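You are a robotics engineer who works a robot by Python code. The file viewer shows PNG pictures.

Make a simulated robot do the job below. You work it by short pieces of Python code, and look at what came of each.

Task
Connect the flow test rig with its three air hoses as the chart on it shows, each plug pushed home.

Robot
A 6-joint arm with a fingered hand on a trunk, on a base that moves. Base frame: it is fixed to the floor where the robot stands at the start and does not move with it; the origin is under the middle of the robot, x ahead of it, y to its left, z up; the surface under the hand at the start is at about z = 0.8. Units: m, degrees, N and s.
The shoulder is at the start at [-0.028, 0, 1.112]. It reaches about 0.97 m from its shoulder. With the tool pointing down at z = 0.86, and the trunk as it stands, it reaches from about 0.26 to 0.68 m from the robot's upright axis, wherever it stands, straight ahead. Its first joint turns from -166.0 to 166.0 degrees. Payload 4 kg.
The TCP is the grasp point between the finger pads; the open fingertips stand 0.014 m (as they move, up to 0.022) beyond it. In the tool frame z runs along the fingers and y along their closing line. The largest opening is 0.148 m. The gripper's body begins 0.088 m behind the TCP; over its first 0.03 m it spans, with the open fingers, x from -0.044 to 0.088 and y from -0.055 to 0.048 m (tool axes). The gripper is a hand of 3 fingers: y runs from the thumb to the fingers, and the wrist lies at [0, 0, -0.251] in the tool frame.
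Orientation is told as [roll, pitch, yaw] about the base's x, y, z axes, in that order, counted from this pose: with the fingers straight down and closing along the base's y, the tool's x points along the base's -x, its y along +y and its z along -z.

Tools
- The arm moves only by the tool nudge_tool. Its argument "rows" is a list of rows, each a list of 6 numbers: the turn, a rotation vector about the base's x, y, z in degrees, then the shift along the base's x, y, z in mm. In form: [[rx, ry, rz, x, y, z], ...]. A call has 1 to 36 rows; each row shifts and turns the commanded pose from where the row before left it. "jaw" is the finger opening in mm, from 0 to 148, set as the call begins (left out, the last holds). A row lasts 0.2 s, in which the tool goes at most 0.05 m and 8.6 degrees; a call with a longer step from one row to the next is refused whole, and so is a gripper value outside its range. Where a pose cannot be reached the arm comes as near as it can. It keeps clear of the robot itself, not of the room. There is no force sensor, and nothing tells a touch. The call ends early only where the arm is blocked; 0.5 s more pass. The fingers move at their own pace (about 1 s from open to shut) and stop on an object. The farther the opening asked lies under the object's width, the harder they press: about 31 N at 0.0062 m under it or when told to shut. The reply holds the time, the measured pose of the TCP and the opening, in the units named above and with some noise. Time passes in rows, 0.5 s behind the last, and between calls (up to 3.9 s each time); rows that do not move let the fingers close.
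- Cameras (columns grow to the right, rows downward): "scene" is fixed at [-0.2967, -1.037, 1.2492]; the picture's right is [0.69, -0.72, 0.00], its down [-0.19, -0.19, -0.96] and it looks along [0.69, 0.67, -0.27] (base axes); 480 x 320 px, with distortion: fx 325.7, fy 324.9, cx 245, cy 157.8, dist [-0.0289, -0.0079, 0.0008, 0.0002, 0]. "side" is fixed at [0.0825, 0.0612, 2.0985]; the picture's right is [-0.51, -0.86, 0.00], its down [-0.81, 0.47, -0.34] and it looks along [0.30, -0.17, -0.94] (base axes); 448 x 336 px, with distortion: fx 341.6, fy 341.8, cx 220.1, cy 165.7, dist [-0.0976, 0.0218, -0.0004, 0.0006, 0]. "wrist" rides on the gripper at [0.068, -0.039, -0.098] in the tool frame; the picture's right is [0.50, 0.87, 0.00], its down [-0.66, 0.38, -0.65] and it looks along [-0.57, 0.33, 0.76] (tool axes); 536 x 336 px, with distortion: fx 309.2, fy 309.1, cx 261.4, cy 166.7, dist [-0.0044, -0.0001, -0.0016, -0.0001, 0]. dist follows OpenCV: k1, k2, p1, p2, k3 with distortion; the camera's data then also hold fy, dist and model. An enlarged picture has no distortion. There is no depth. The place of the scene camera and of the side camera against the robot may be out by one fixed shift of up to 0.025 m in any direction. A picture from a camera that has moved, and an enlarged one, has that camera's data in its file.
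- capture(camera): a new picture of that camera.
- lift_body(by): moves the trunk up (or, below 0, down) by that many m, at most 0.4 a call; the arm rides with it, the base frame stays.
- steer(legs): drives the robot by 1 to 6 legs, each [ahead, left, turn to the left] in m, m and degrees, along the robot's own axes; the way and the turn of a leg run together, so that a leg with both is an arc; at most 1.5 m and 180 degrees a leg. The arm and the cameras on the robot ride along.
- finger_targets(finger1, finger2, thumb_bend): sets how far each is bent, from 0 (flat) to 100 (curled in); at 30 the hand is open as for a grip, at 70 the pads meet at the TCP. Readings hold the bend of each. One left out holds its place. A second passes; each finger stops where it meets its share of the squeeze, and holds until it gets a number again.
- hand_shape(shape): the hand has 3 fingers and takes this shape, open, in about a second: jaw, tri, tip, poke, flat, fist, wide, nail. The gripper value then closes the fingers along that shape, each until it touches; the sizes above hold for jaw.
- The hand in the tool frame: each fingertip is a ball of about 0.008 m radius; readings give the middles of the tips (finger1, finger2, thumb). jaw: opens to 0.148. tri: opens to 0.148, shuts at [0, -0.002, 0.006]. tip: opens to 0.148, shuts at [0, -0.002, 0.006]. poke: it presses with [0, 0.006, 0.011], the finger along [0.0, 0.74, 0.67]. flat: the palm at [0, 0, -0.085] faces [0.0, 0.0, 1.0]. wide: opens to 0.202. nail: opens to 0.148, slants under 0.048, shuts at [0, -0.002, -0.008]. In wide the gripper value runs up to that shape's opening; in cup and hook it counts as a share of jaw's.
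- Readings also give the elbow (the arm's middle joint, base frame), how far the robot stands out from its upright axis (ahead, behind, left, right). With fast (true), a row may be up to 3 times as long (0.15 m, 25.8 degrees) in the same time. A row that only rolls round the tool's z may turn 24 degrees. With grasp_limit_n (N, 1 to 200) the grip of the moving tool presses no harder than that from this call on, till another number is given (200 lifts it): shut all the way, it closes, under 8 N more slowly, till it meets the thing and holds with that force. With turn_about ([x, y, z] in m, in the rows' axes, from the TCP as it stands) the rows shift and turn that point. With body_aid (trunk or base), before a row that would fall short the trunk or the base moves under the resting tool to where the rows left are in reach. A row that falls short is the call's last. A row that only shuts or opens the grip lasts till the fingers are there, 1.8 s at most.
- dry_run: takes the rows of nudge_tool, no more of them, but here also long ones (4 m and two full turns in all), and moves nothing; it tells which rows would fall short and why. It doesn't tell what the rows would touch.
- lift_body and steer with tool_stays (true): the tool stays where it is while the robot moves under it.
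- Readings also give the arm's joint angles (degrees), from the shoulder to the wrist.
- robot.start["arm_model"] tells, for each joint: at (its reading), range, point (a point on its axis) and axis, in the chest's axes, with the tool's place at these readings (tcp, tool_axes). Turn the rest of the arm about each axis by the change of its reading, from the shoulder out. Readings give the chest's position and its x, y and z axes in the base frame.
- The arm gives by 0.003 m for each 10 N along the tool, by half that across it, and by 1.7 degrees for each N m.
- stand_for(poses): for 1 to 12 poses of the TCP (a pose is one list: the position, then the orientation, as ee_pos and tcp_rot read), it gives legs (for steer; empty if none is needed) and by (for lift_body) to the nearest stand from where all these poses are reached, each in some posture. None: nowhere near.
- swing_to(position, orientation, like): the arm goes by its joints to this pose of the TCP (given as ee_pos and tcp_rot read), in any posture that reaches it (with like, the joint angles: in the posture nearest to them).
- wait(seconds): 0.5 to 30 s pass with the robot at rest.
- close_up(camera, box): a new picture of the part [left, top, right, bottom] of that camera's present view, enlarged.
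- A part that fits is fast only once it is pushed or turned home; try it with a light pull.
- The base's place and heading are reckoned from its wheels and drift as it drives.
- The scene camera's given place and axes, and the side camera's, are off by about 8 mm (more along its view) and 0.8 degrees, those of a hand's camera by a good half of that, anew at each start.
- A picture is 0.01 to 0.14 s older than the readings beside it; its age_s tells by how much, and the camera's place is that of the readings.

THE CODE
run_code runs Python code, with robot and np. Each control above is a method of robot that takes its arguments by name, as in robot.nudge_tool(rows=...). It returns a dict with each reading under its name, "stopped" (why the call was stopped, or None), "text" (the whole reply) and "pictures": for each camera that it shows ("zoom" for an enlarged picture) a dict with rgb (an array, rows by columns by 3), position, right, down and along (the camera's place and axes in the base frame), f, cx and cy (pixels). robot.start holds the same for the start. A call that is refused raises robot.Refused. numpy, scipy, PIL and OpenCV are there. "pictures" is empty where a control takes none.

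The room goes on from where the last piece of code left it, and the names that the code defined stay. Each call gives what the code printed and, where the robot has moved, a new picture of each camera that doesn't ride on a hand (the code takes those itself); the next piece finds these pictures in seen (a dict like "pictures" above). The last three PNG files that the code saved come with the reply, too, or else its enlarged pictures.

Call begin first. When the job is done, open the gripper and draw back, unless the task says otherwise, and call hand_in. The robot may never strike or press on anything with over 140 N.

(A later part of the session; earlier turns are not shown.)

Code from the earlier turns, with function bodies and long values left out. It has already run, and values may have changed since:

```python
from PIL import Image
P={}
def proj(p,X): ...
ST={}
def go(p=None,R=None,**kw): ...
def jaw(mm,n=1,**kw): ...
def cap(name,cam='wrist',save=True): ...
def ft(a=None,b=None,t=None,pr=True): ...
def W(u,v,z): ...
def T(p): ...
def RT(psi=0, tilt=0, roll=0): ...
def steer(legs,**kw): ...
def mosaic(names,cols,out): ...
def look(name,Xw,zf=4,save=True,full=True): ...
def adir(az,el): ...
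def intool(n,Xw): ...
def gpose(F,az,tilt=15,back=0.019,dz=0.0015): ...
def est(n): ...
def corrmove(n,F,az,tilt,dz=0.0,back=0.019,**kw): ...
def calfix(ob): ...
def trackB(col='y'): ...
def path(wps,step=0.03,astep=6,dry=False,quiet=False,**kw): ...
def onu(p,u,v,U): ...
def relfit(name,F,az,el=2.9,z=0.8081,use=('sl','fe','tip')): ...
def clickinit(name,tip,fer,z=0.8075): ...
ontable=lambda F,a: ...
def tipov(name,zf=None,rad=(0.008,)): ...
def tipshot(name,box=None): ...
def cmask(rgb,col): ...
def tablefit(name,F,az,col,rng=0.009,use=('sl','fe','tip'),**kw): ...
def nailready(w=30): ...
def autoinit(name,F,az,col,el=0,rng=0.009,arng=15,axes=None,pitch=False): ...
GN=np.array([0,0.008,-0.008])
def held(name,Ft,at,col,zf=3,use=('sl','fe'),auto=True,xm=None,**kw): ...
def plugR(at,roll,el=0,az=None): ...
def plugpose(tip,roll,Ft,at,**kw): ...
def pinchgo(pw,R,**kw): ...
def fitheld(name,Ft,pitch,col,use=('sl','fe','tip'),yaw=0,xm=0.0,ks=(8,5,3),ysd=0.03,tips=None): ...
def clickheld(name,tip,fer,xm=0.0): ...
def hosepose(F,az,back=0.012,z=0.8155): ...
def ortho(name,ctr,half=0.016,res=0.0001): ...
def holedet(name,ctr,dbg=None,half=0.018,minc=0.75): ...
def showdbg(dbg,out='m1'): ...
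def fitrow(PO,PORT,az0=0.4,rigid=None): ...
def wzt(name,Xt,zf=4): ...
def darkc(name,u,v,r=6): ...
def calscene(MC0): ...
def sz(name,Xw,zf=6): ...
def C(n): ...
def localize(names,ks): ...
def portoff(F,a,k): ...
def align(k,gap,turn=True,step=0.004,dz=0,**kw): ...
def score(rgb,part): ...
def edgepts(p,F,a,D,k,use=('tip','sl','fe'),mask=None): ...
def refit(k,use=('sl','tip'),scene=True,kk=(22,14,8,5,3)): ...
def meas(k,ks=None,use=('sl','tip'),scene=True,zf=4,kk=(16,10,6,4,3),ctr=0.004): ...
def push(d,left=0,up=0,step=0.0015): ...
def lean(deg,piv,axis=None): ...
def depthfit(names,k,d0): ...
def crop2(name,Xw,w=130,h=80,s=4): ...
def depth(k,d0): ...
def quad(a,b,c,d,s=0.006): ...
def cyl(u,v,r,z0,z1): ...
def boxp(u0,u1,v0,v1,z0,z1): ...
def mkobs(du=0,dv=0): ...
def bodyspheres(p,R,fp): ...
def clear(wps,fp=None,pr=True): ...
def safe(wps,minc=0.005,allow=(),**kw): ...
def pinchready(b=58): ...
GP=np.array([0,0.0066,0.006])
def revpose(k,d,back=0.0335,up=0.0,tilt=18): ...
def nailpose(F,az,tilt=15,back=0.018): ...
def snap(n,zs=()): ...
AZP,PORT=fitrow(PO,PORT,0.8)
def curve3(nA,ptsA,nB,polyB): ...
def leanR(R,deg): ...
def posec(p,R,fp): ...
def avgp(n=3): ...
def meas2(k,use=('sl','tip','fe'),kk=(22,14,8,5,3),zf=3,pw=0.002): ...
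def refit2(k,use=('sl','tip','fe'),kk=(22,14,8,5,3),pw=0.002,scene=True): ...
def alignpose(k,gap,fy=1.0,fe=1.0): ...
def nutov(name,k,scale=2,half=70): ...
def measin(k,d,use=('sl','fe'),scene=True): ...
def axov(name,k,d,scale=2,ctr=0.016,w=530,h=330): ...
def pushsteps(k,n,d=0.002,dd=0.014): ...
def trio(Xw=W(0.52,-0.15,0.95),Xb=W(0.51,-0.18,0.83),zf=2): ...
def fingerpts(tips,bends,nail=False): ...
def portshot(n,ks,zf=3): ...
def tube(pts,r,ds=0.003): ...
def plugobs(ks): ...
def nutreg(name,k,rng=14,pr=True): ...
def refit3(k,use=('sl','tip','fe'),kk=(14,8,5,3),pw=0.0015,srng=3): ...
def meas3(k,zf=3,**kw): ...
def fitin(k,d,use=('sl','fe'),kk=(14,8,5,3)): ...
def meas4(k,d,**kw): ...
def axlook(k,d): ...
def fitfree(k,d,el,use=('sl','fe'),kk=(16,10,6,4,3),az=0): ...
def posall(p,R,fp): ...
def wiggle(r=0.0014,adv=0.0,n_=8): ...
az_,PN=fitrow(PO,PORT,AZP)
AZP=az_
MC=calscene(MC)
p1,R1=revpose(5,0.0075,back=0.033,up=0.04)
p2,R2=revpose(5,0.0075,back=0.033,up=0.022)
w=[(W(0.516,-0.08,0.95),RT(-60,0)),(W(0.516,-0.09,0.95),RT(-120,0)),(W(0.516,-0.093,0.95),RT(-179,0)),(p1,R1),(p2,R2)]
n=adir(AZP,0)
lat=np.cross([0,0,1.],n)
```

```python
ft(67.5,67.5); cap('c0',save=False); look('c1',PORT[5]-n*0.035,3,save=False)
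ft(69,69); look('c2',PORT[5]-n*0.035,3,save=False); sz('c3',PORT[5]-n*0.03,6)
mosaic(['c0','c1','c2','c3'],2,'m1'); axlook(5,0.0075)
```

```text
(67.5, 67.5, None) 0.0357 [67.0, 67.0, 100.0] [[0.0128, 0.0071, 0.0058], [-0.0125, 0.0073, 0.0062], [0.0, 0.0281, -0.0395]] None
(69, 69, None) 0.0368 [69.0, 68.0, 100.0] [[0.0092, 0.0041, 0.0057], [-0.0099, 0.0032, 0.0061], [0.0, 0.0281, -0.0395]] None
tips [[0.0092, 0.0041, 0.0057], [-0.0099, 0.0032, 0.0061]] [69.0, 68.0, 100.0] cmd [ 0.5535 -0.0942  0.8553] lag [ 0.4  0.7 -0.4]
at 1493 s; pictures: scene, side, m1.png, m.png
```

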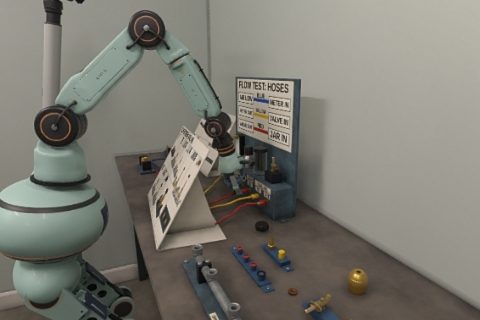

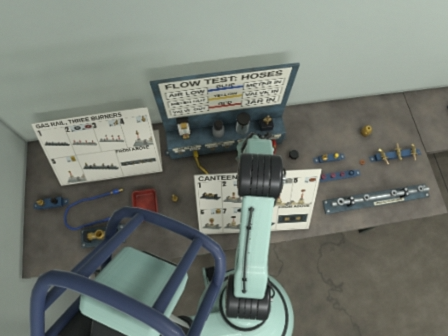

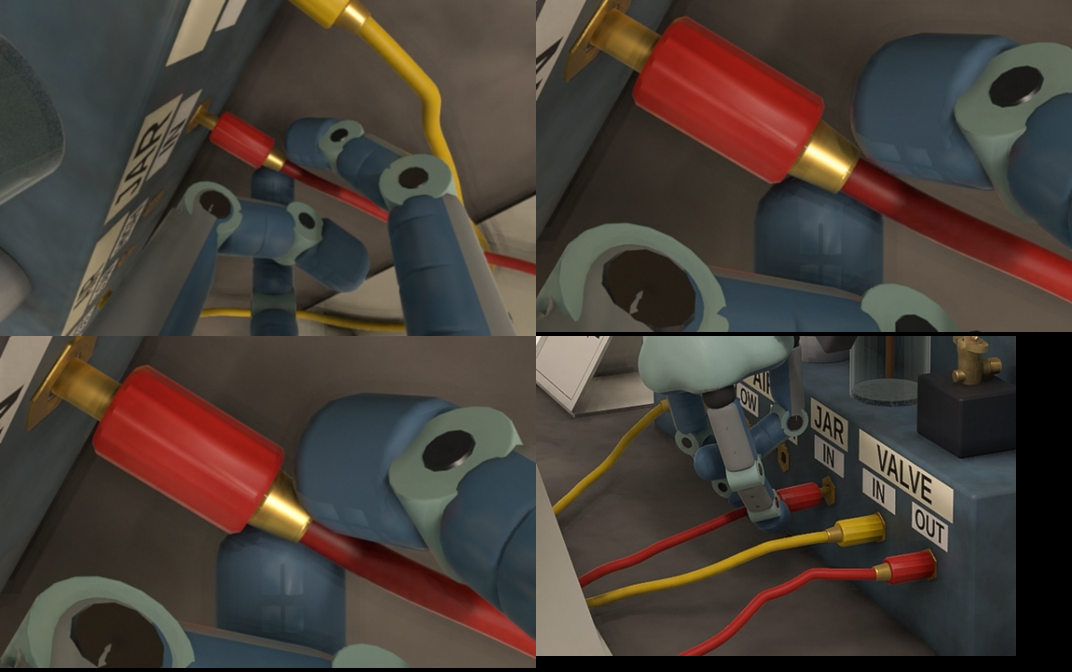

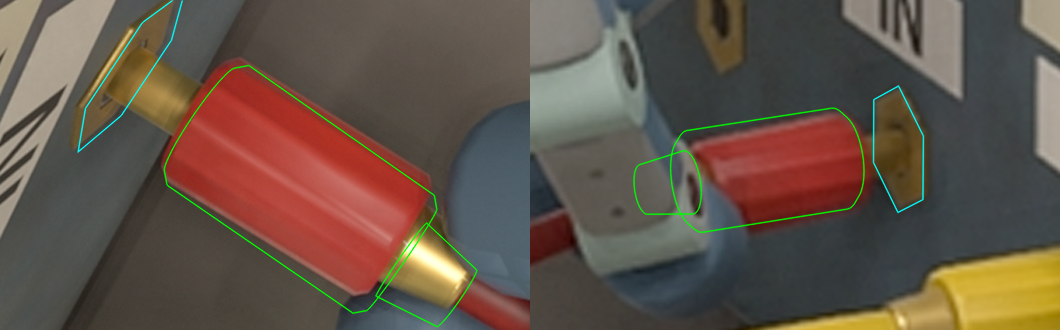

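```python
push(0.001,up=0.0012,step=0.001); push(0.003,step=0.001); axlook(5,0.009); mosaic(['h0'],1,'m2'); ft(73,73); pushsteps(5,2,0.002,0.011)
```

```text
t 1493.3 T [ 0.5534 -0.0949  0.8552] J [13.2, 31.0, 0.0, 112.0, 28.3, 12.9, 140.1]
t 1494.0 T [ 0.5564 -0.0948  0.8566] J [13.0, 31.2, 0.0, 111.4, 27.1, 13.3, 141.4]
tips [[0.0081, 0.0045, 0.0056], [-0.0108, 0.0051, 0.0059]] [69.0, 68.0, 100.0] cmd [ 0.5575 -0.0942  0.8565] lag [ 1.   0.6 -0.1]
(73, 73, None) 0.035 [70.0, 69.0, 100.0] [[0.0072, 0.003, 0.0044], [-0.0094, 0.0031, 0.0048], [0.0006, 0.0278, -0.0376]] None
cmd 0.5595 lag [ 3.6 -1.   1.2] [[0.0076, 0.0039, 0.0047], [-0.0094, 0.0028, 0.0048]] [70.0, 69.0, 100.0]
cmd 0.5615 lag [3.7 0.4 0.3] [[0.0076, 0.0039, 0.0047], [-0.0108, 0.0042, 0.0056]] [70.0, 68.0, 100.0]
tips [[0.0076, 0.0039, 0.0047], [-0.0108, 0.0042, 0.0056]] [70.0, 68.0, 100.0] cmd [ 0.5615 -0.0941  0.8565] lag [3.7 0.4 0.3]
at 1501 s; pictures: scene, side, m2.png, m1.png, m.png
```

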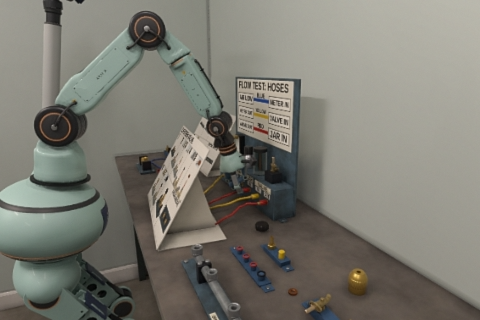

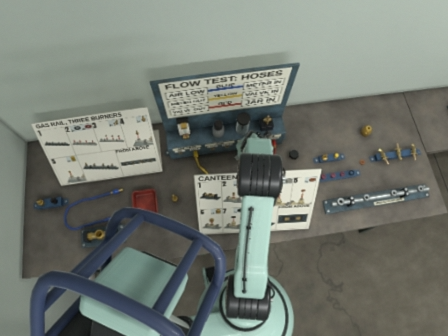

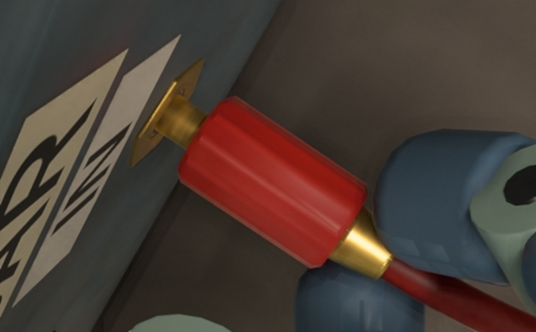

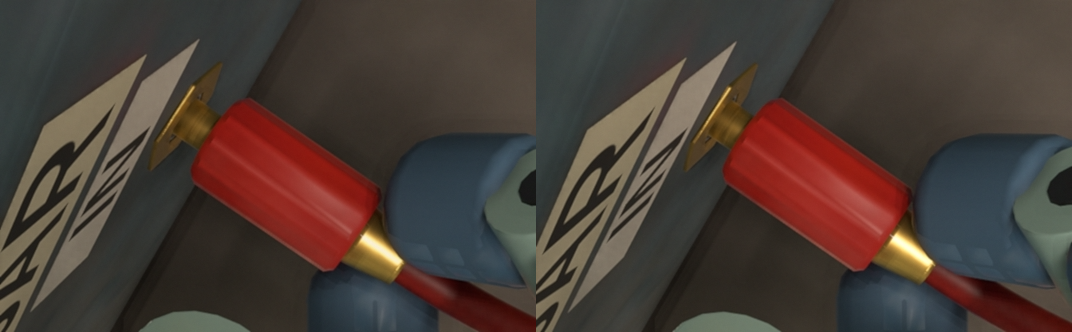

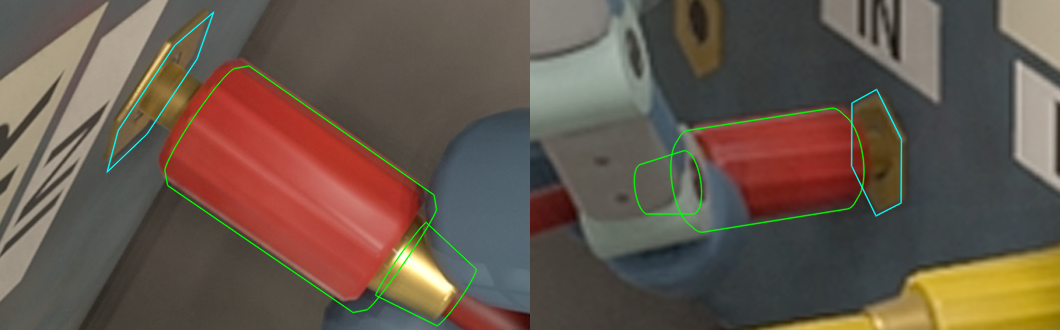

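```python
push(0,up=-0.0007); pushsteps(5,3,0.002,0.014)
```

```text
t 1501.7 T [ 0.5579 -0.0948  0.8558] J [13.0, 31.5, 0.0, 110.9, 26.4, 13.7, 142.1]
cmd 0.5635 lag [ 4.2  0.9 -0.1] [[0.0083, 0.0043, 0.0052], [-0.0108, 0.0042, 0.0056]] [70.0, 68.0, 100.0]
cmd 0.5655 lag [ 4.2 -0.9  0.4] [[0.0069, 0.006, 0.0056], [-0.0109, 0.0062, 0.0062]] [70.0, 68.0, 100.0]
cmd 0.5675 lag [ 4.9 -0.1  0.5] [[0.0069, 0.006, 0.0056], [-0.0108, 0.0071, 0.0056]] [70.0, 68.0, 100.0]
tips [[0.0069, 0.006, 0.0056], [-0.0117, 0.006, 0.0059]] [70.0, 68.0, 100.0] cmd [ 0.5675 -0.094   0.8558] lag [ 4.6 -0.5  0.2]
at 1508 s; pictures: scene, side, m1.png, m.png
```

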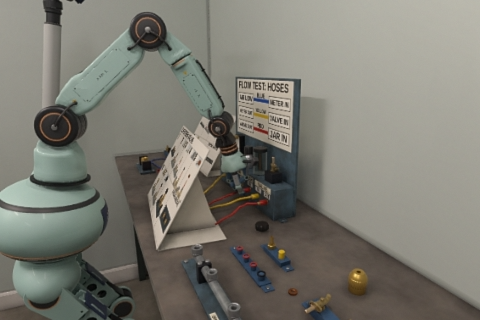

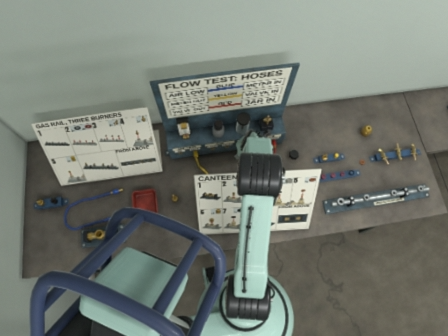

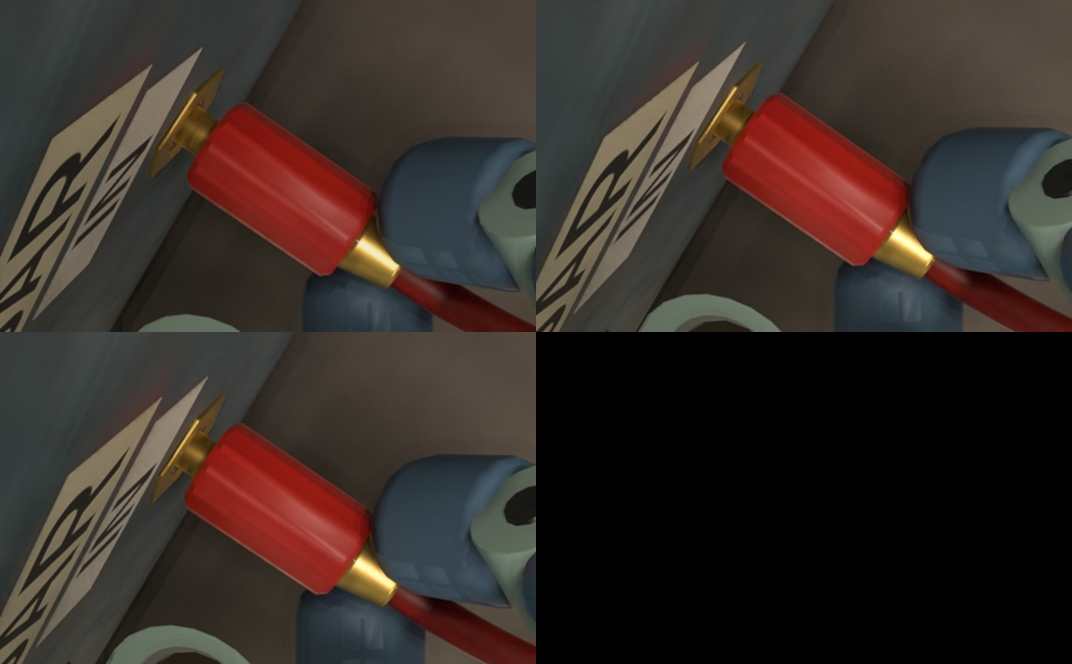

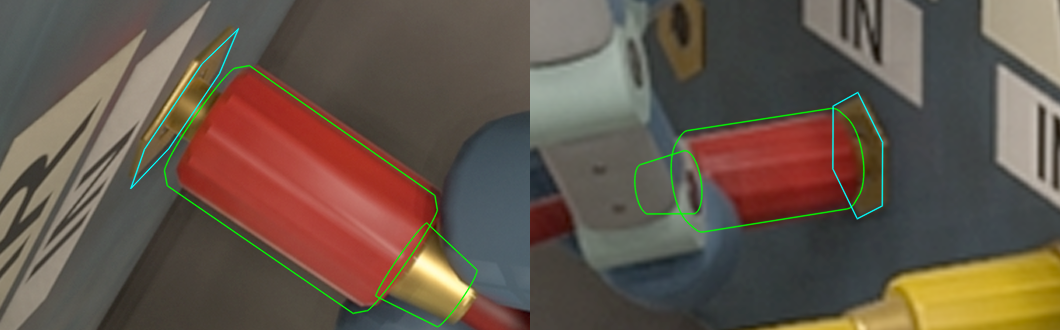

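```python
pushsteps(5,2,0.002,0.016)
```

```text
cmd 0.5695 lag [ 5.1 -0.7  0.8] [[0.0069, 0.006, 0.0056], [-0.0117, 0.006, 0.0059]] [70.0, 68.0, 100.0]
cmd 0.5715 lag [ 5.1 -0.4  0.2] [[0.0069, 0.006, 0.0056], [-0.0111, 0.0069, 0.0064]] [70.0, 67.0, 100.0]
tips [[0.0069, 0.006, 0.0056], [-0.0111, 0.0069, 0.0064]] [70.0, 67.0, 100.0] cmd [ 0.5715 -0.094   0.8558] lag [ 5.1 -0.4  0.2]
at 1513 s; pictures: scene, side, m1.png, m.png
```

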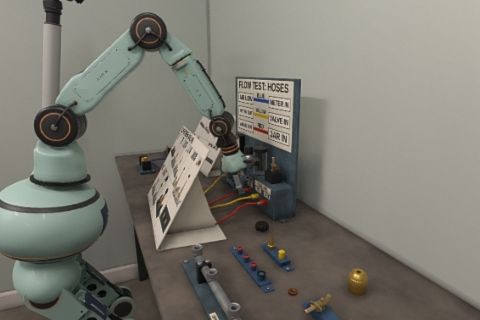

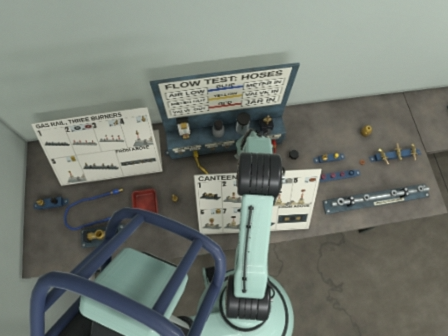

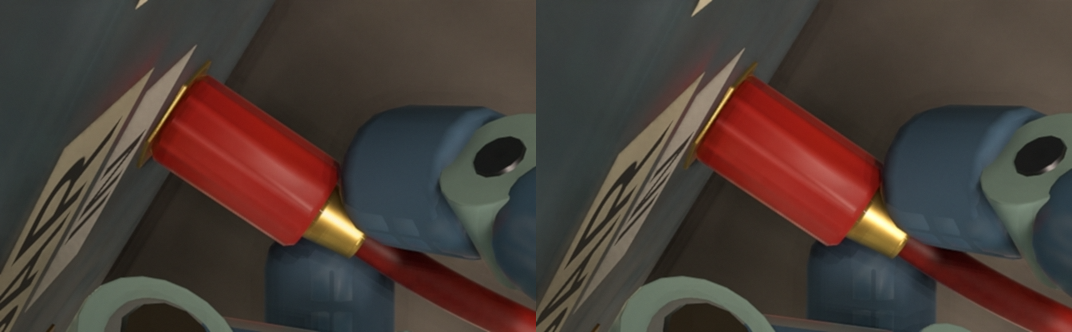

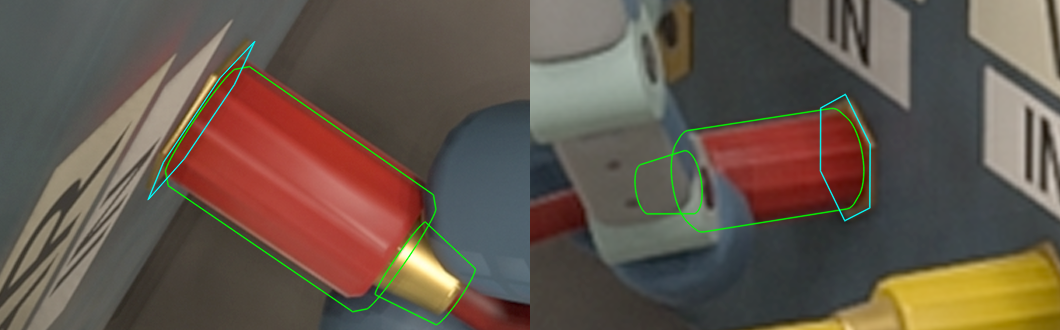

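```python
pushsteps(5,2,-0.0062,0.016)
```

```text
cmd 0.5653 lag [3.5 1.1 0.7] [[0.0068, 0.0032, 0.0052], [-0.011, 0.0036, 0.0054]] [70.0, 68.0, 100.0]
cmd 0.5591 lag [ 0.1  0.5 -0.3] [[0.0069, 0.001, 0.0037], [-0.0112, 0.0022, 0.0046]] [71.0, 69.0, 100.0]
tips [[0.0069, 0.001, 0.0037], [-0.0112, 0.0022, 0.0046]] [71.0, 69.0, 100.0] cmd [ 0.5591 -0.0941  0.8558] lag [ 0.1  0.5 -0.4]
at 1521 s; pictures: scene, side, m1.png, m.png
```

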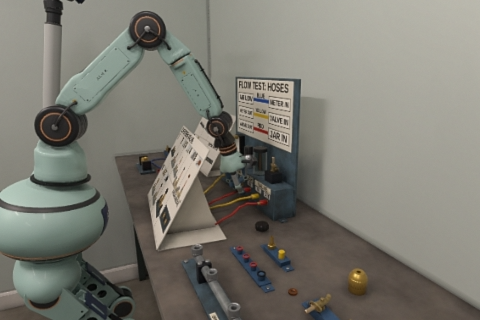

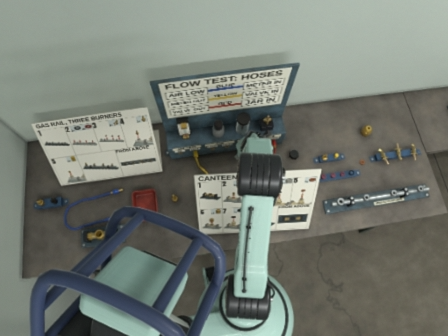

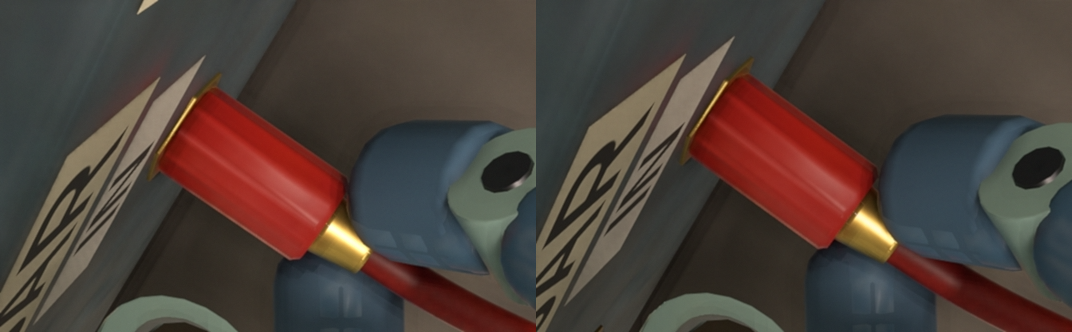

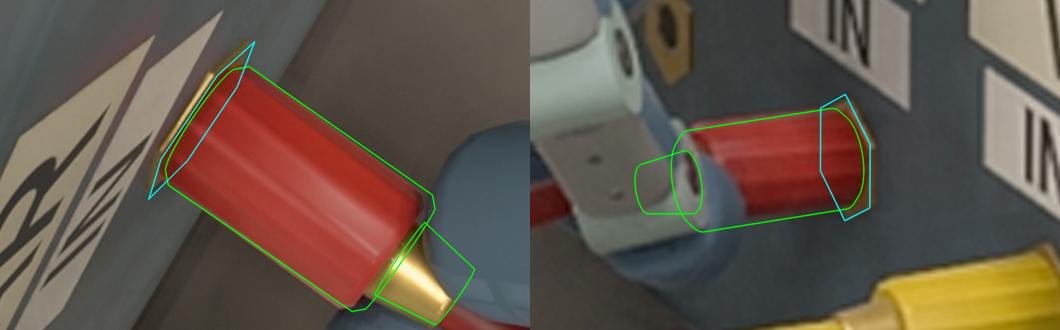

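```python
push(0,up=-0.001); pushsteps(5,1,-0.0035,0.016); mosaic(['s0'],1,'m2')
ft(66,66); ft(62,62)
go(ST['cp']-n*0.004+[0,0,0.04],None,step=0.008)
d=depth(5,0.016)
```

```text
t 1521.1 T [ 0.5585 -0.0944  0.8557] J [12.9, 31.4, 0.0, 111.1, 27.2, 13.1, 141.4]
cmd 0.5556 lag [-1.6  0.9  0.4] [[0.0065, -0.0014, 0.0041], [-0.0131, -0.0001, 0.0049]] [71.0, 69.0, 100.0]
tips [[0.0065, -0.0014, 0.0041], [-0.0131, -0.0001, 0.0049]] [71.0, 69.0, 100.0] cmd [ 0.5556 -0.0942  0.8548] lag [-1.5  0.9  0.4]
(66, 66, None) 0.0352 [66.0, 66.0, 99.0] [[0.0145, 0.0081, 0.005], [-0.0137, 0.0078, 0.0062], [0.0006, 0.0278, -0.0376]] None
(62, 62, None) 0.0358 [62.0, 62.0, 100.0] [[0.02, 0.01, 0.0062], [-0.0188, 0.0111, 0.0054], [0.0006, 0.0278, -0.0376]] None
t 1529.4 T [ 0.5521 -0.0938  0.8946] J [13.3, 26.1, 0.0, 112.4, 21.6, 17.0, 146.9]
depth 16.5 mm (sleeve to nut -0.5) dz 0.5 tcp [ 0.5523 -0.0935  0.8945] cmd [ 0.5516 -0.0943  0.8948] [[0.02, 0.01, 0.0062], [-0.0188, 0.0111, 0.0054], [0.0006, 0.0278, -0.0376]]
at 1530 s; pictures: scene, side, m.png, m2.png, m1.png
```

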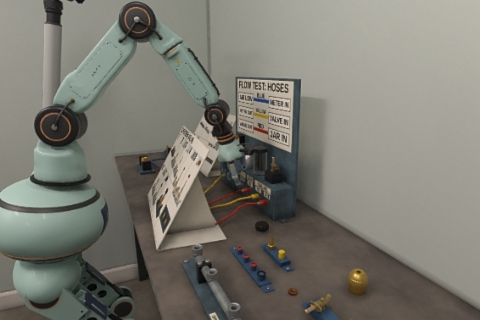

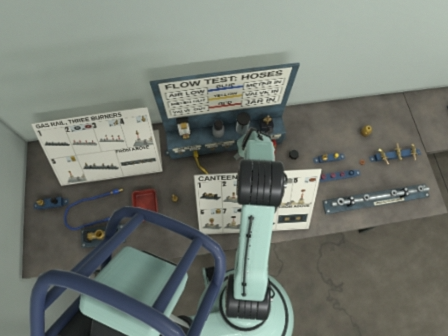

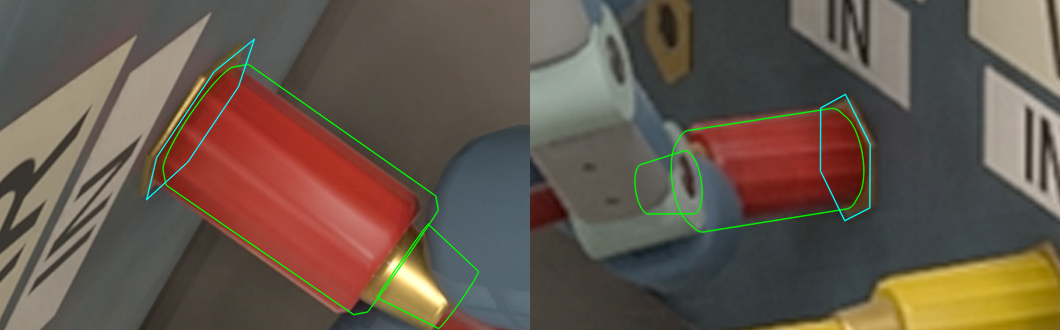

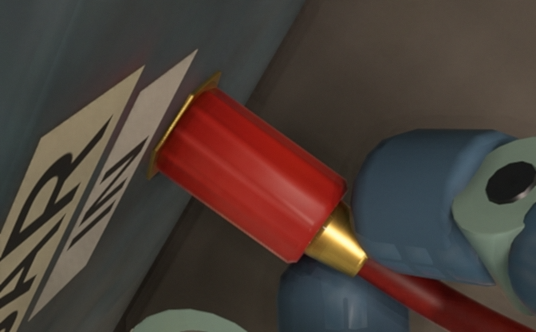

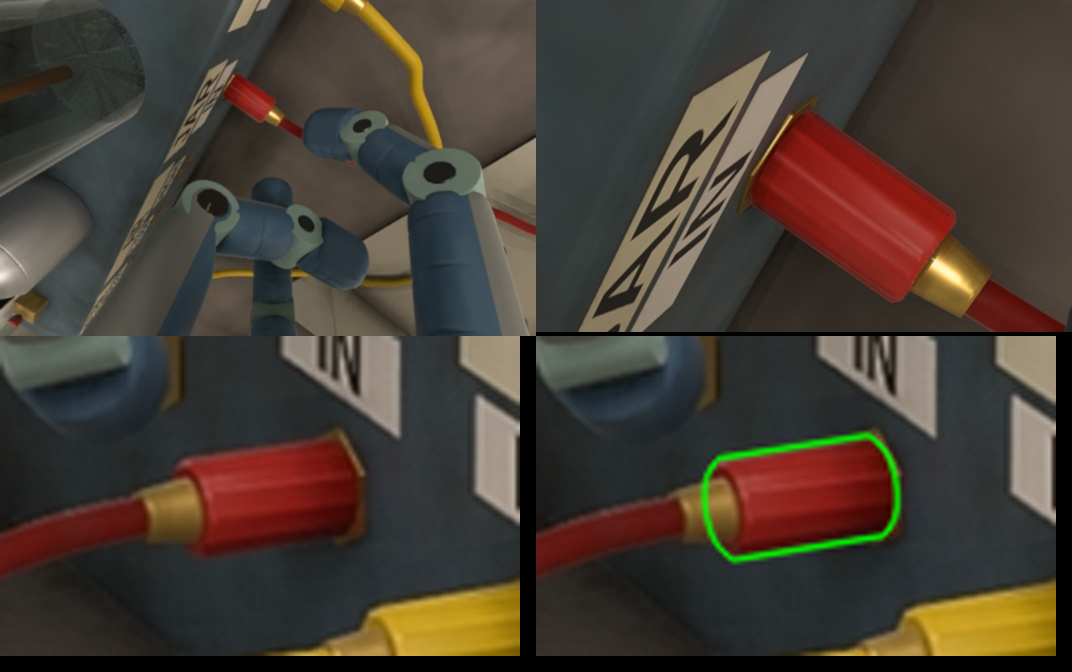

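```python
w=[(W(0.516,-0.093,0.95),RT(-179,0)),(W(0.516,-0.09,0.95),RT(-120,0)),(W(0.516,-0.08,0.95),RT(-60,0)),(W(0.516,-0.07,0.96),RT(0,0))]
safe(w,step=0.015,astep=8)
ft(50,50,None); ft(None,None,50); jaw(25,2)
u,v=proj(SD if 'SD' in globals() else seen['side'],W(0.42,0.45,0.8)); print(u,v)
r=robot.close_up(camera='side',box=[20,160,200,280]); P['s1']=r['pictures']['zoom']; Image.fromarray(P['s1']['rgb']).resize((896,int(896*P['s1']['rgb'].shape[0]/P['s1']['rgb'].shape[1])),Image.LANCZOS).save('s1.png')
print(ST['r']['text'])
```

```text
clearance mm {'shelf': (13, 'finger')}
every row is in reach
t 1536.1 T [ 0.517  -0.0699  0.9596] J [9.6, 21.9, 0.0, 102.7, 2.1, 47.0, -10.3]
(50, 50, None) 0.0438 [50.0, 50.0, 100.0] [[0.0388, 0.0223, 0.0063], [-0.0393, 0.0231, 0.0064], [0.0006, 0.0278, -0.0376]] None
(None, None, 50) 0.0454 [50.0, 50.0, 58.0] [[0.0388, 0.0223, 0.0063], [-0.0393, 0.0231, 0.0064], [0.0003, -0.024, 0.0011]] None
115.15295537789511 205.78063479978078
time: 1539.6
ee_pos: [0.4533, -0.2585, 0.9596]
tcp_rot: [0.3, 0.1, -112.4]
gripper_width: 0.0241
shape: tip
bend: [64.0, 63.0, 64.0]
fingertips: [[0.0174, 0.0101, 0.0061], [-0.017, 0.0097, 0.006], [0.0001, -0.0205, 0.0058]]
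joint angles: [9.6, 21.9, 0.0, 102.7, 2.1, 47.0, -10.2]
elbow: [0.217, -0.1081, 1.4175]
joints allow a turn about the tool's z of: [180.0, -160.0]
trunk travel left (down, up): [-0.263, 0.054]
robot x, y, heading: [0.048, -0.013, -21.5]
stands out: [0.518, 0.286, 0.359, 0.26]
chest position: [-0.0047, 0.008, 1.1165]
chest axes: [[0.92, -0.3645, -0.1443], [0.3683, 0.9297, 0.0], [0.1341, -0.0531, 0.9895]]
at 1540 s; pictures: scene, side, s1.png
```

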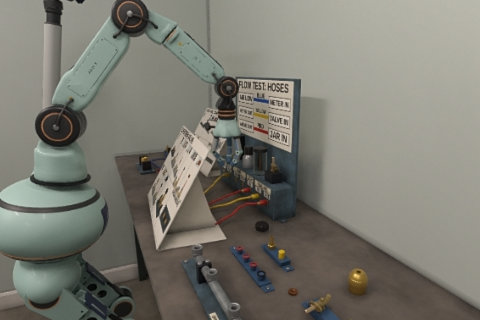

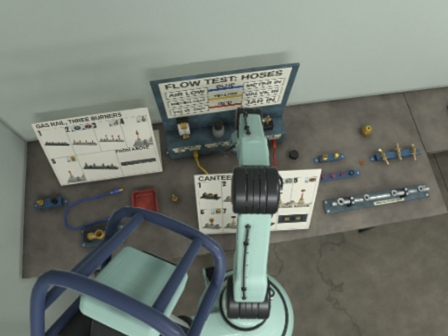

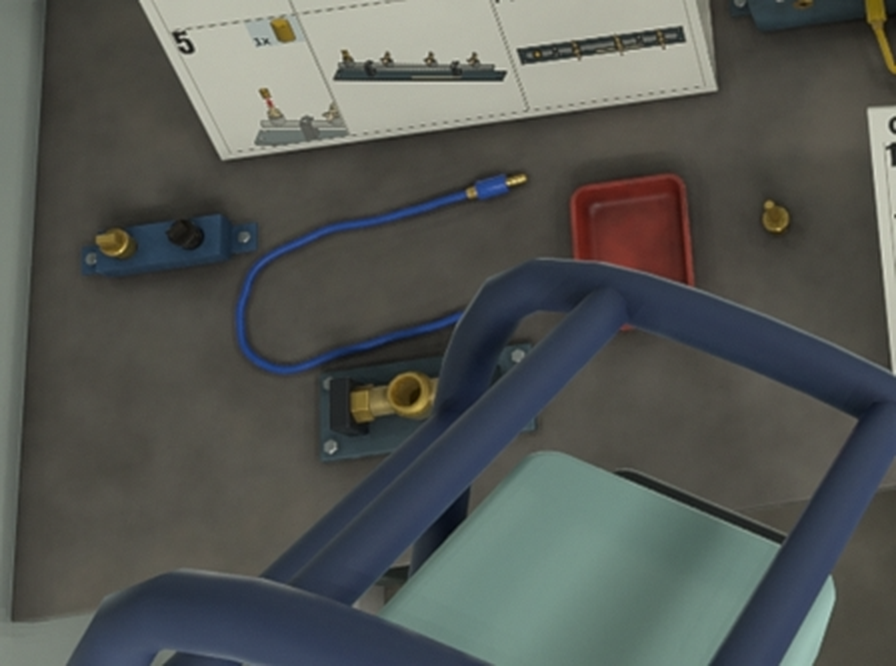

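```python
safe([(W(0.516,0.12,0.97),RT(0,0))],step=0.02)
steer([[0,0.27,-0.5]],tool_stays=True)
jaw(40,2)
PO=[]
for i,(v,ps,z) in enumerate([(0.0,88,0.895),(-0.03,72,0.895),(0.10,75,0.895),(0.135,88,0.89)]):
    safe([(W(0.512,v,z+(0.02 if i==0 else 0)),RT(ps,0)),(W(0.512,v,z),RT(ps,0))],step=0.015,astep=7); portshot('q%d'%i,[1,3,4])
mosaic(['q0','q1','q2','q3'],2,'m')
az_,PN=fitrow(PO,PORT,AZP)
```

```text
every row is in reach
t 1542.0 T [0.5175 0.1193 0.9711] J [-13.2, 22.0, 0.0, 100.4, -2.7, 49.4, 15.2]
t 1547.9 p [0.5264, -0.0864, 0.9712] rot [0.2, 0.0, -111.8] w 0.0241 J [18.1, 23.7, 0.0, 97.7, 3.4, 50.5, -20.3] stop None
base [0.048  0.2737] 0.3000000000000007 stands [0.524, 0.286, 0.359, 0.26] tcp [0.5204 0.1171 0.9712]
clearance mm {'sign': (-3, 'camera'), 'shelf': (24, 'finger')}
Traceback (most recent call last):
  File "code286", line 6, in <module>
    safe([(W(0.512,v,z+(0.02 if i==0 else 0)),RT(ps,0)),(W(0.512,v,z),RT(ps,0))],step=0.015,astep=7); portshot('q%d'%i,[1,3,4])
    ~~~~^^^^^^^^^^^^^^^^^^^^^^^^^^^^^^^^^^^^^^^^^^^^^^^^^^^^^^^^^^^^^^^^^^^^^^^^^^^^^^^^^^^^^^^^^^^^
  File "code91", line 58, in safe
    if bad: raise RuntimeError('too near: %s'%bad)
            ^^^^^^^^^^^^^^^^^^^^^^^^^^^^^^^^^^^^^^
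RuntimeError: too near: {'sign': (np.float64(-0.002996235403013057), 'camera')}
at 1549 s; pictures: scene, side
```

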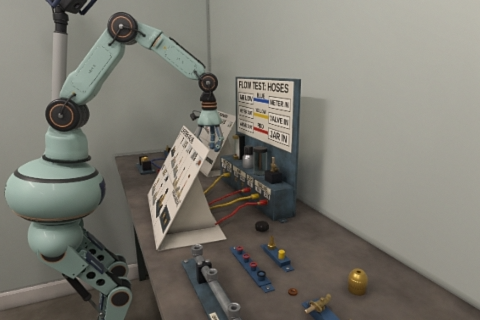

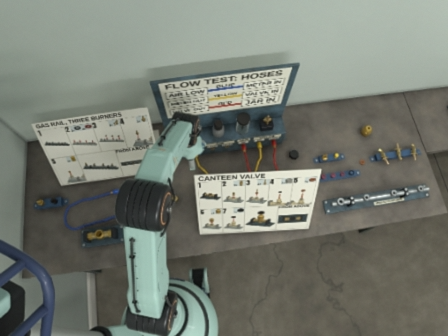

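```python
safe([(W(0.52,0.10,0.90),RT(0,0))],step=0.015)
for i,(v,ps,z) in enumerate([(0.10,75,0.893),(0.135,88,0.89),(0.0,88,0.895),(-0.03,72,0.895)]):
    safe([(W(0.518,v,z),RT(ps,0))],step=0.015,astep=7); portshot('q%d'%i,[1,3,4])
mosaic(['q0','q1','q2','q3'],2,'m')
az_,PN=fitrow(PO,PORT,AZP)
```

```text
every row is in reach
t 1550.2 T [0.5195 0.098  0.8984] J [19.6, 31.1, 0.0, 99.0, 4.3, 42.0, -22.8]
clearance mm {'sign': (18, 'camera'), 'rig': (16, 'finger'), 'shelf': (10, 'finger'), 'plugs': (24, 'finger')}
every row is in reach
t 1552.8 T [0.5171 0.0982 0.8933] J [19.6, 31.4, 0.0, 99.3, 4.2, 41.4, -97.6]
q0 1 [-0.  -3.   1.9] 0.92
q0 4 [-0.   1.2  1.5] 0.87
clearance mm {'sign': (25, 'camera'), 'rig': (17, 'finger'), 'shelf': (13, 'finger')}
every row is in reach
t 1554.3 T [0.5163 0.1344 0.8889] J [15.7, 30.3, 0.0, 102.1, 3.3, 39.5, -106.3]
q1 3 [-0.   1.   2.6] 0.94
clearance mm {'rig': (19, 'finger'), 'shelf': (17, 'finger'), 'plugs': (23, 'finger')}
every row is in reach
t 1557.1 T [ 0.5167 -0.0012  0.8949] J [29.3, 36.5, 0.0, 89.8, 5.6, 46.6, -121.0]
q2 1 [-0.  -5.3  3. ] 0.88
clearance mm {'rig': (19, 'finger'), 'shelf': (12, 'finger')}
every row is in reach
t 1558.5 T [ 0.5189 -0.0299  0.8947] J [31.8, 38.8, 0.0, 85.6, 5.8, 48.6, -107.4]
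q3 3 [-0.  -0.7  0.4] 0.93
row [ 0.592   0.8508  0.6466  0.1606  0.0317 -0.0279] sd [0.0013 0.0012 0.2028 0.0013 0.0007 0.0011] rms 0.09
{1: [0.5908, 0.1606, 0.8508], 2: [0.5915, 0.1022, 0.8508], 3: [0.5923, 0.0317, 0.8508], 4: [0.593, -0.0279, 0.8508], 5: [0.5937, -0.0937, 0.8508], 6: [0.5944, -0.1579, 0.8508], 7: [0.5951, -0.218, 0.8508]}
at 1559 s; pictures: scene, side, m.png
```

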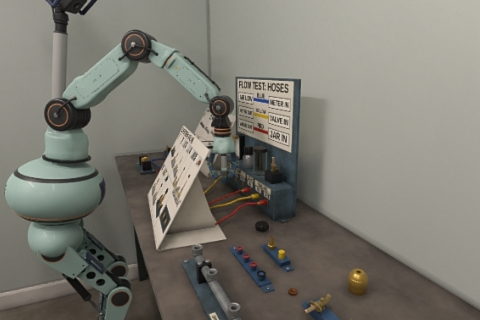

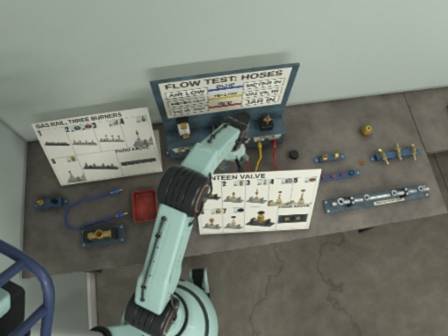

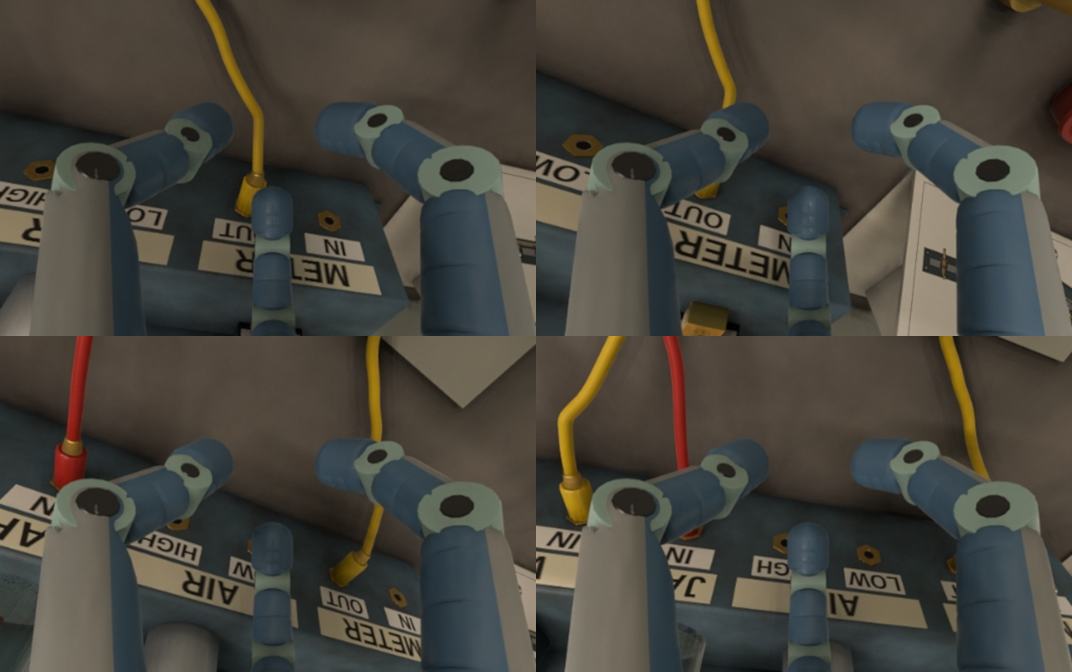

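```python
PORT.update(PN); AZP=az_; MC=calscene(MC); mkobs(0.0046,-0.0046); plugobs([2,5,6,7]); COL='y'
jaw(20,2)
safe([(W(0.52,0.06,0.90),RT(0,0)),(W(0.516,0.10,0.95),RT(0,0))],step=0.015,astep=8)
pinchready(62)
p1,R1=revpose(2,0.016,back=0.033,up=0.04); p2,R2=revpose(2,0.016,back=0.033,up=0.022)
w=[(W(0.516,0.10,0.95),RT(-60,0)),(W(0.516,0.10,0.95),RT(-120,0)),(W(0.52,0.10,0.95),RT(-179,0)),(p1,R1),(p2,R2)]
safe(w,step=0.012,astep=8,allow=('plugs',))
d,o=measin(2,0.016)
```

```text
scene [25.8032 -3.2149 12.073 ] [ 0.9934 -0.262  -0.1727] [ 0.7  1.3 -0.5 -1.1 -0.2 -0.5 -0.3 -0.4  0.4  0.7]
clearance mm {'sign': (24, 'camera'), 'rig': (25, 'finger'), 'shelf': (21, 'finger')}
every row is in reach
t 1563.4 T [0.5145 0.0998 0.9498] J [19.8, 25.6, 0.0, 98.6, 3.6, 47.9, -22.3]
[62.0, 62.0, 100.0] [[0.0195, 0.0119, 0.0066], [-0.0192, 0.0119, 0.0062], [0.0002, 0.0277, -0.0381]]
clearance mm {'rig': (21, 'finger'), 'shelf': (14, 'camera'), 'plugs': (16, 'finger')}
every row is in reach
t 1574.3 T [0.5629 0.1001 0.881 ] J [20.7, 30.9, 0.0, 106.3, 28.2, 20.3, 133.9]
ports seen [] dp [0. 0. 0.]
depth 17.4 az -0.3 el 1.8 | grip point is: ahead -0.1 left 2.3 up -24.5 [[0.0195, 0.0119, 0.0066], [-0.0192, 0.0119, 0.0062], [0.0002, 0.0277, -0.0381]] lag [ 0.1  1.7 -0.5]
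at 1575 s; pictures: scene, side, m1.png
```

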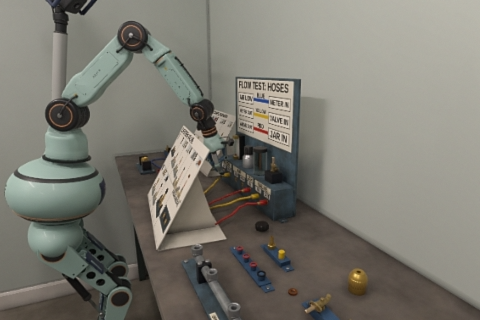

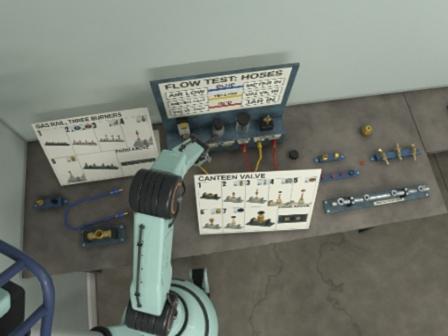

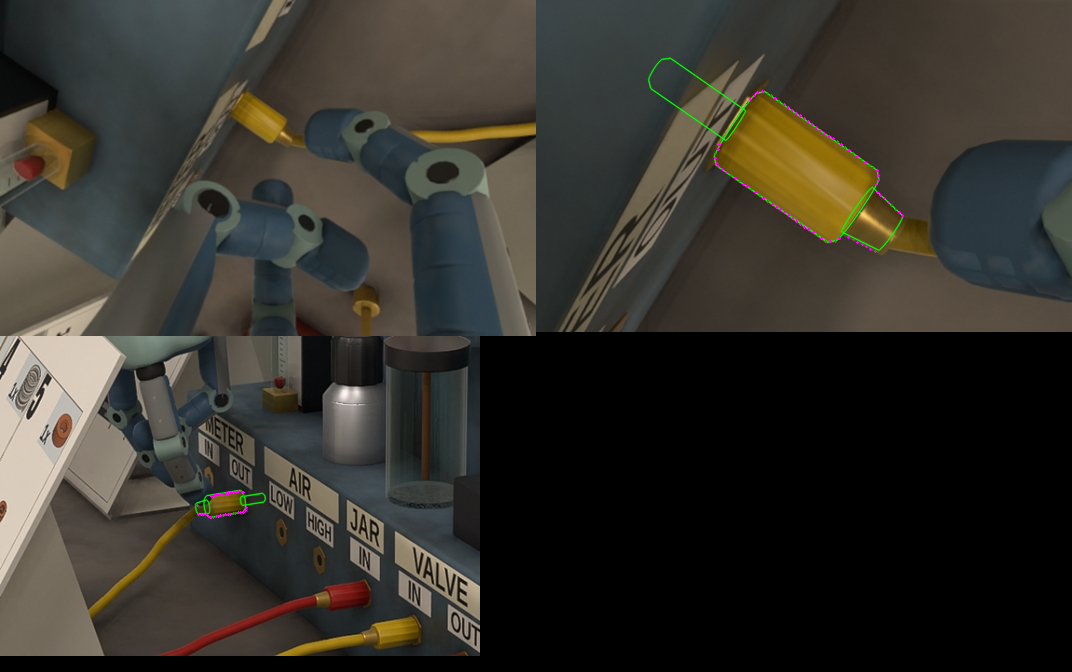

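```python
n=adir(AZP,0); lat=np.cross([0,0,1.],n)
go(ST['cp']+n*(0.002)+lat*(0.002)+[0,0,-0.0245],None,step=0.004)
ft(65.5,65.5); look('c0',PORT[2]-n*0.028,3,save=False); push(-0.002); ft(67.5,67.5); look('c1',PORT[2]-n*0.028,3,save=False)
ft(69,69); look('c2',PORT[2]-n*0.028,3,save=False); sz('c3',PORT[2]-n*0.03,6)
mosaic(['c0','c1','c2','c3'],2,'m1'); axlook(2,0.016); print(T(avgp(2)))
```

```text
t 1576.6 T [0.5633 0.1043 0.8571] J [20.2, 33.7, 0.0, 106.1, 31.5, 17.8, 130.8]
(65.5, 65.5, None) 0.0354 [65.0, 65.0, 100.0] [[0.0151, 0.0082, 0.0057], [-0.0153, 0.0089, 0.0066], [0.0002, 0.0277, -0.0381]] None
t 1578.1 T [0.5626 0.105  0.8574] J [20.2, 33.5, 0.0, 106.6, 31.9, 17.6, 130.4]
(67.5, 67.5, None) 0.0359 [66.0, 67.0, 100.0] [[0.0131, 0.0079, 0.0064], [-0.0124, 0.0062, 0.0063], [0.0002, 0.0277, -0.0381]] None
(69, 69, None) 0.0387 [68.0, 69.0, 100.0] [[0.0102, 0.004, 0.0056], [-0.0091, 0.0044, 0.0072], [0.0002, 0.0276, -0.0401]] None
tips [[0.01, 0.0046, 0.0057], [-0.0099, 0.0042, 0.0055]] [69.0, 68.0, 100.0] cmd [0.5629 0.1039 0.8561] lag [ 1.7  1.1 -0.3]
[0.5611 0.1029 0.8564]
at 1583 s; pictures: scene, side, m1.png, m.png
```

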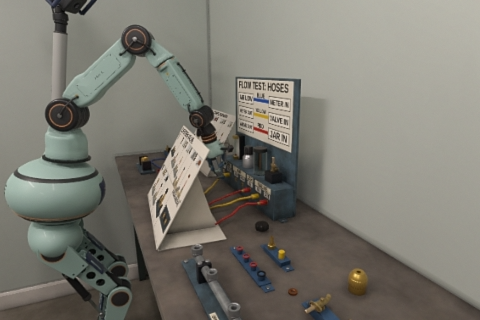

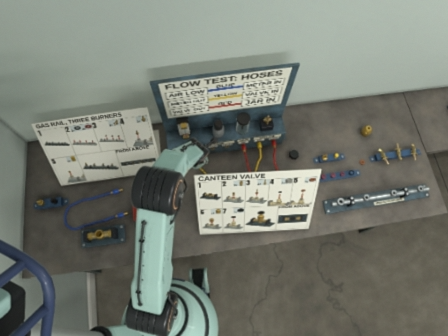

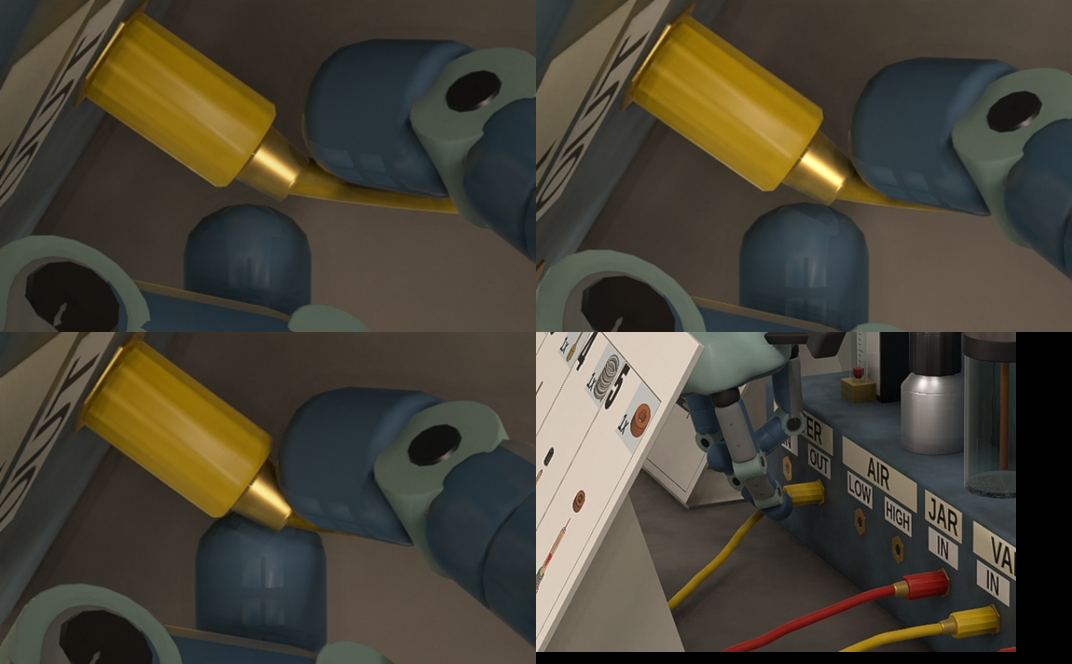

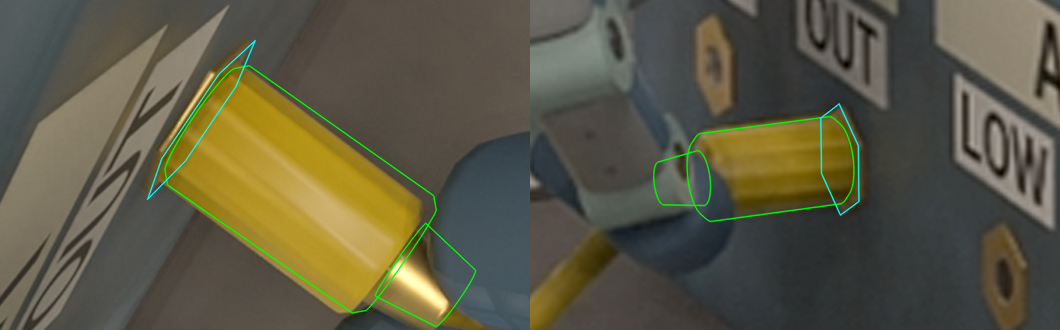

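```python
push(0.002,left=-0.0008,up=0.0003,step=0.001); ft(73,73); pushsteps(2,3,0.002,0.016); mosaic(['s0','s1','s2'],2,'m2'); pushsteps(2,2,-0.0075,0.016)
```

```text
t 1583.7 T [0.5609 0.1021 0.8562] J [20.3, 33.8, 0.0, 106.2, 31.3, 18.0, 130.9]
(73, 73, None) 0.0365 [69.0, 69.0, 100.0] [[0.0092, 0.0057, 0.0058], [-0.0102, 0.0032, 0.0062], [0.0002, 0.0276, -0.0401]] None
cmd 0.5669 lag [ 4.7 -0.6  1. ] [[0.0105, 0.005, 0.0067], [-0.0092, 0.0047, 0.0056]] [69.0, 69.0, 100.0]
cmd 0.5689 lag [ 5.9  1.1 -0.2] [[0.01, 0.0059, 0.0062], [-0.0092, 0.0047, 0.0056]] [68.0, 69.0, 100.0]
cmd 0.5709 lag [ 7.  -0.4  1.6] [[0.0109, 0.0075, 0.0058], [-0.0086, 0.0059, 0.0064]] [68.0, 69.0, 100.0]
tips [[0.0109, 0.0075, 0.0058], [-0.0086, 0.0059, 0.0064]] [68.0, 69.0, 100.0] cmd [0.5709 0.1032 0.8564] lag [ 6.9 -0.4  1.6]
cmd 0.5634 lag [1.2 0.4 0.9] [[0.0104, 0.0044, 0.0062], [-0.0086, 0.004, 0.0056]] [69.0, 69.0, 100.0]
cmd 0.5559 lag [0.1 1.1 0.9] [[0.0104, 0.0008, 0.0049], [-0.0097, 0.0008, 0.0053]] [70.0, 70.0, 100.0]
tips [[0.0104, 0.0008, 0.0049], [-0.0097, 0.0008, 0.0053]] [70.0, 70.0, 100.0] cmd [0.5559 0.103  0.8564] lag [0.1 1.1 0.9]
at 1598 s; pictures: scene, side, m2.png, m1.png, m.png
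```

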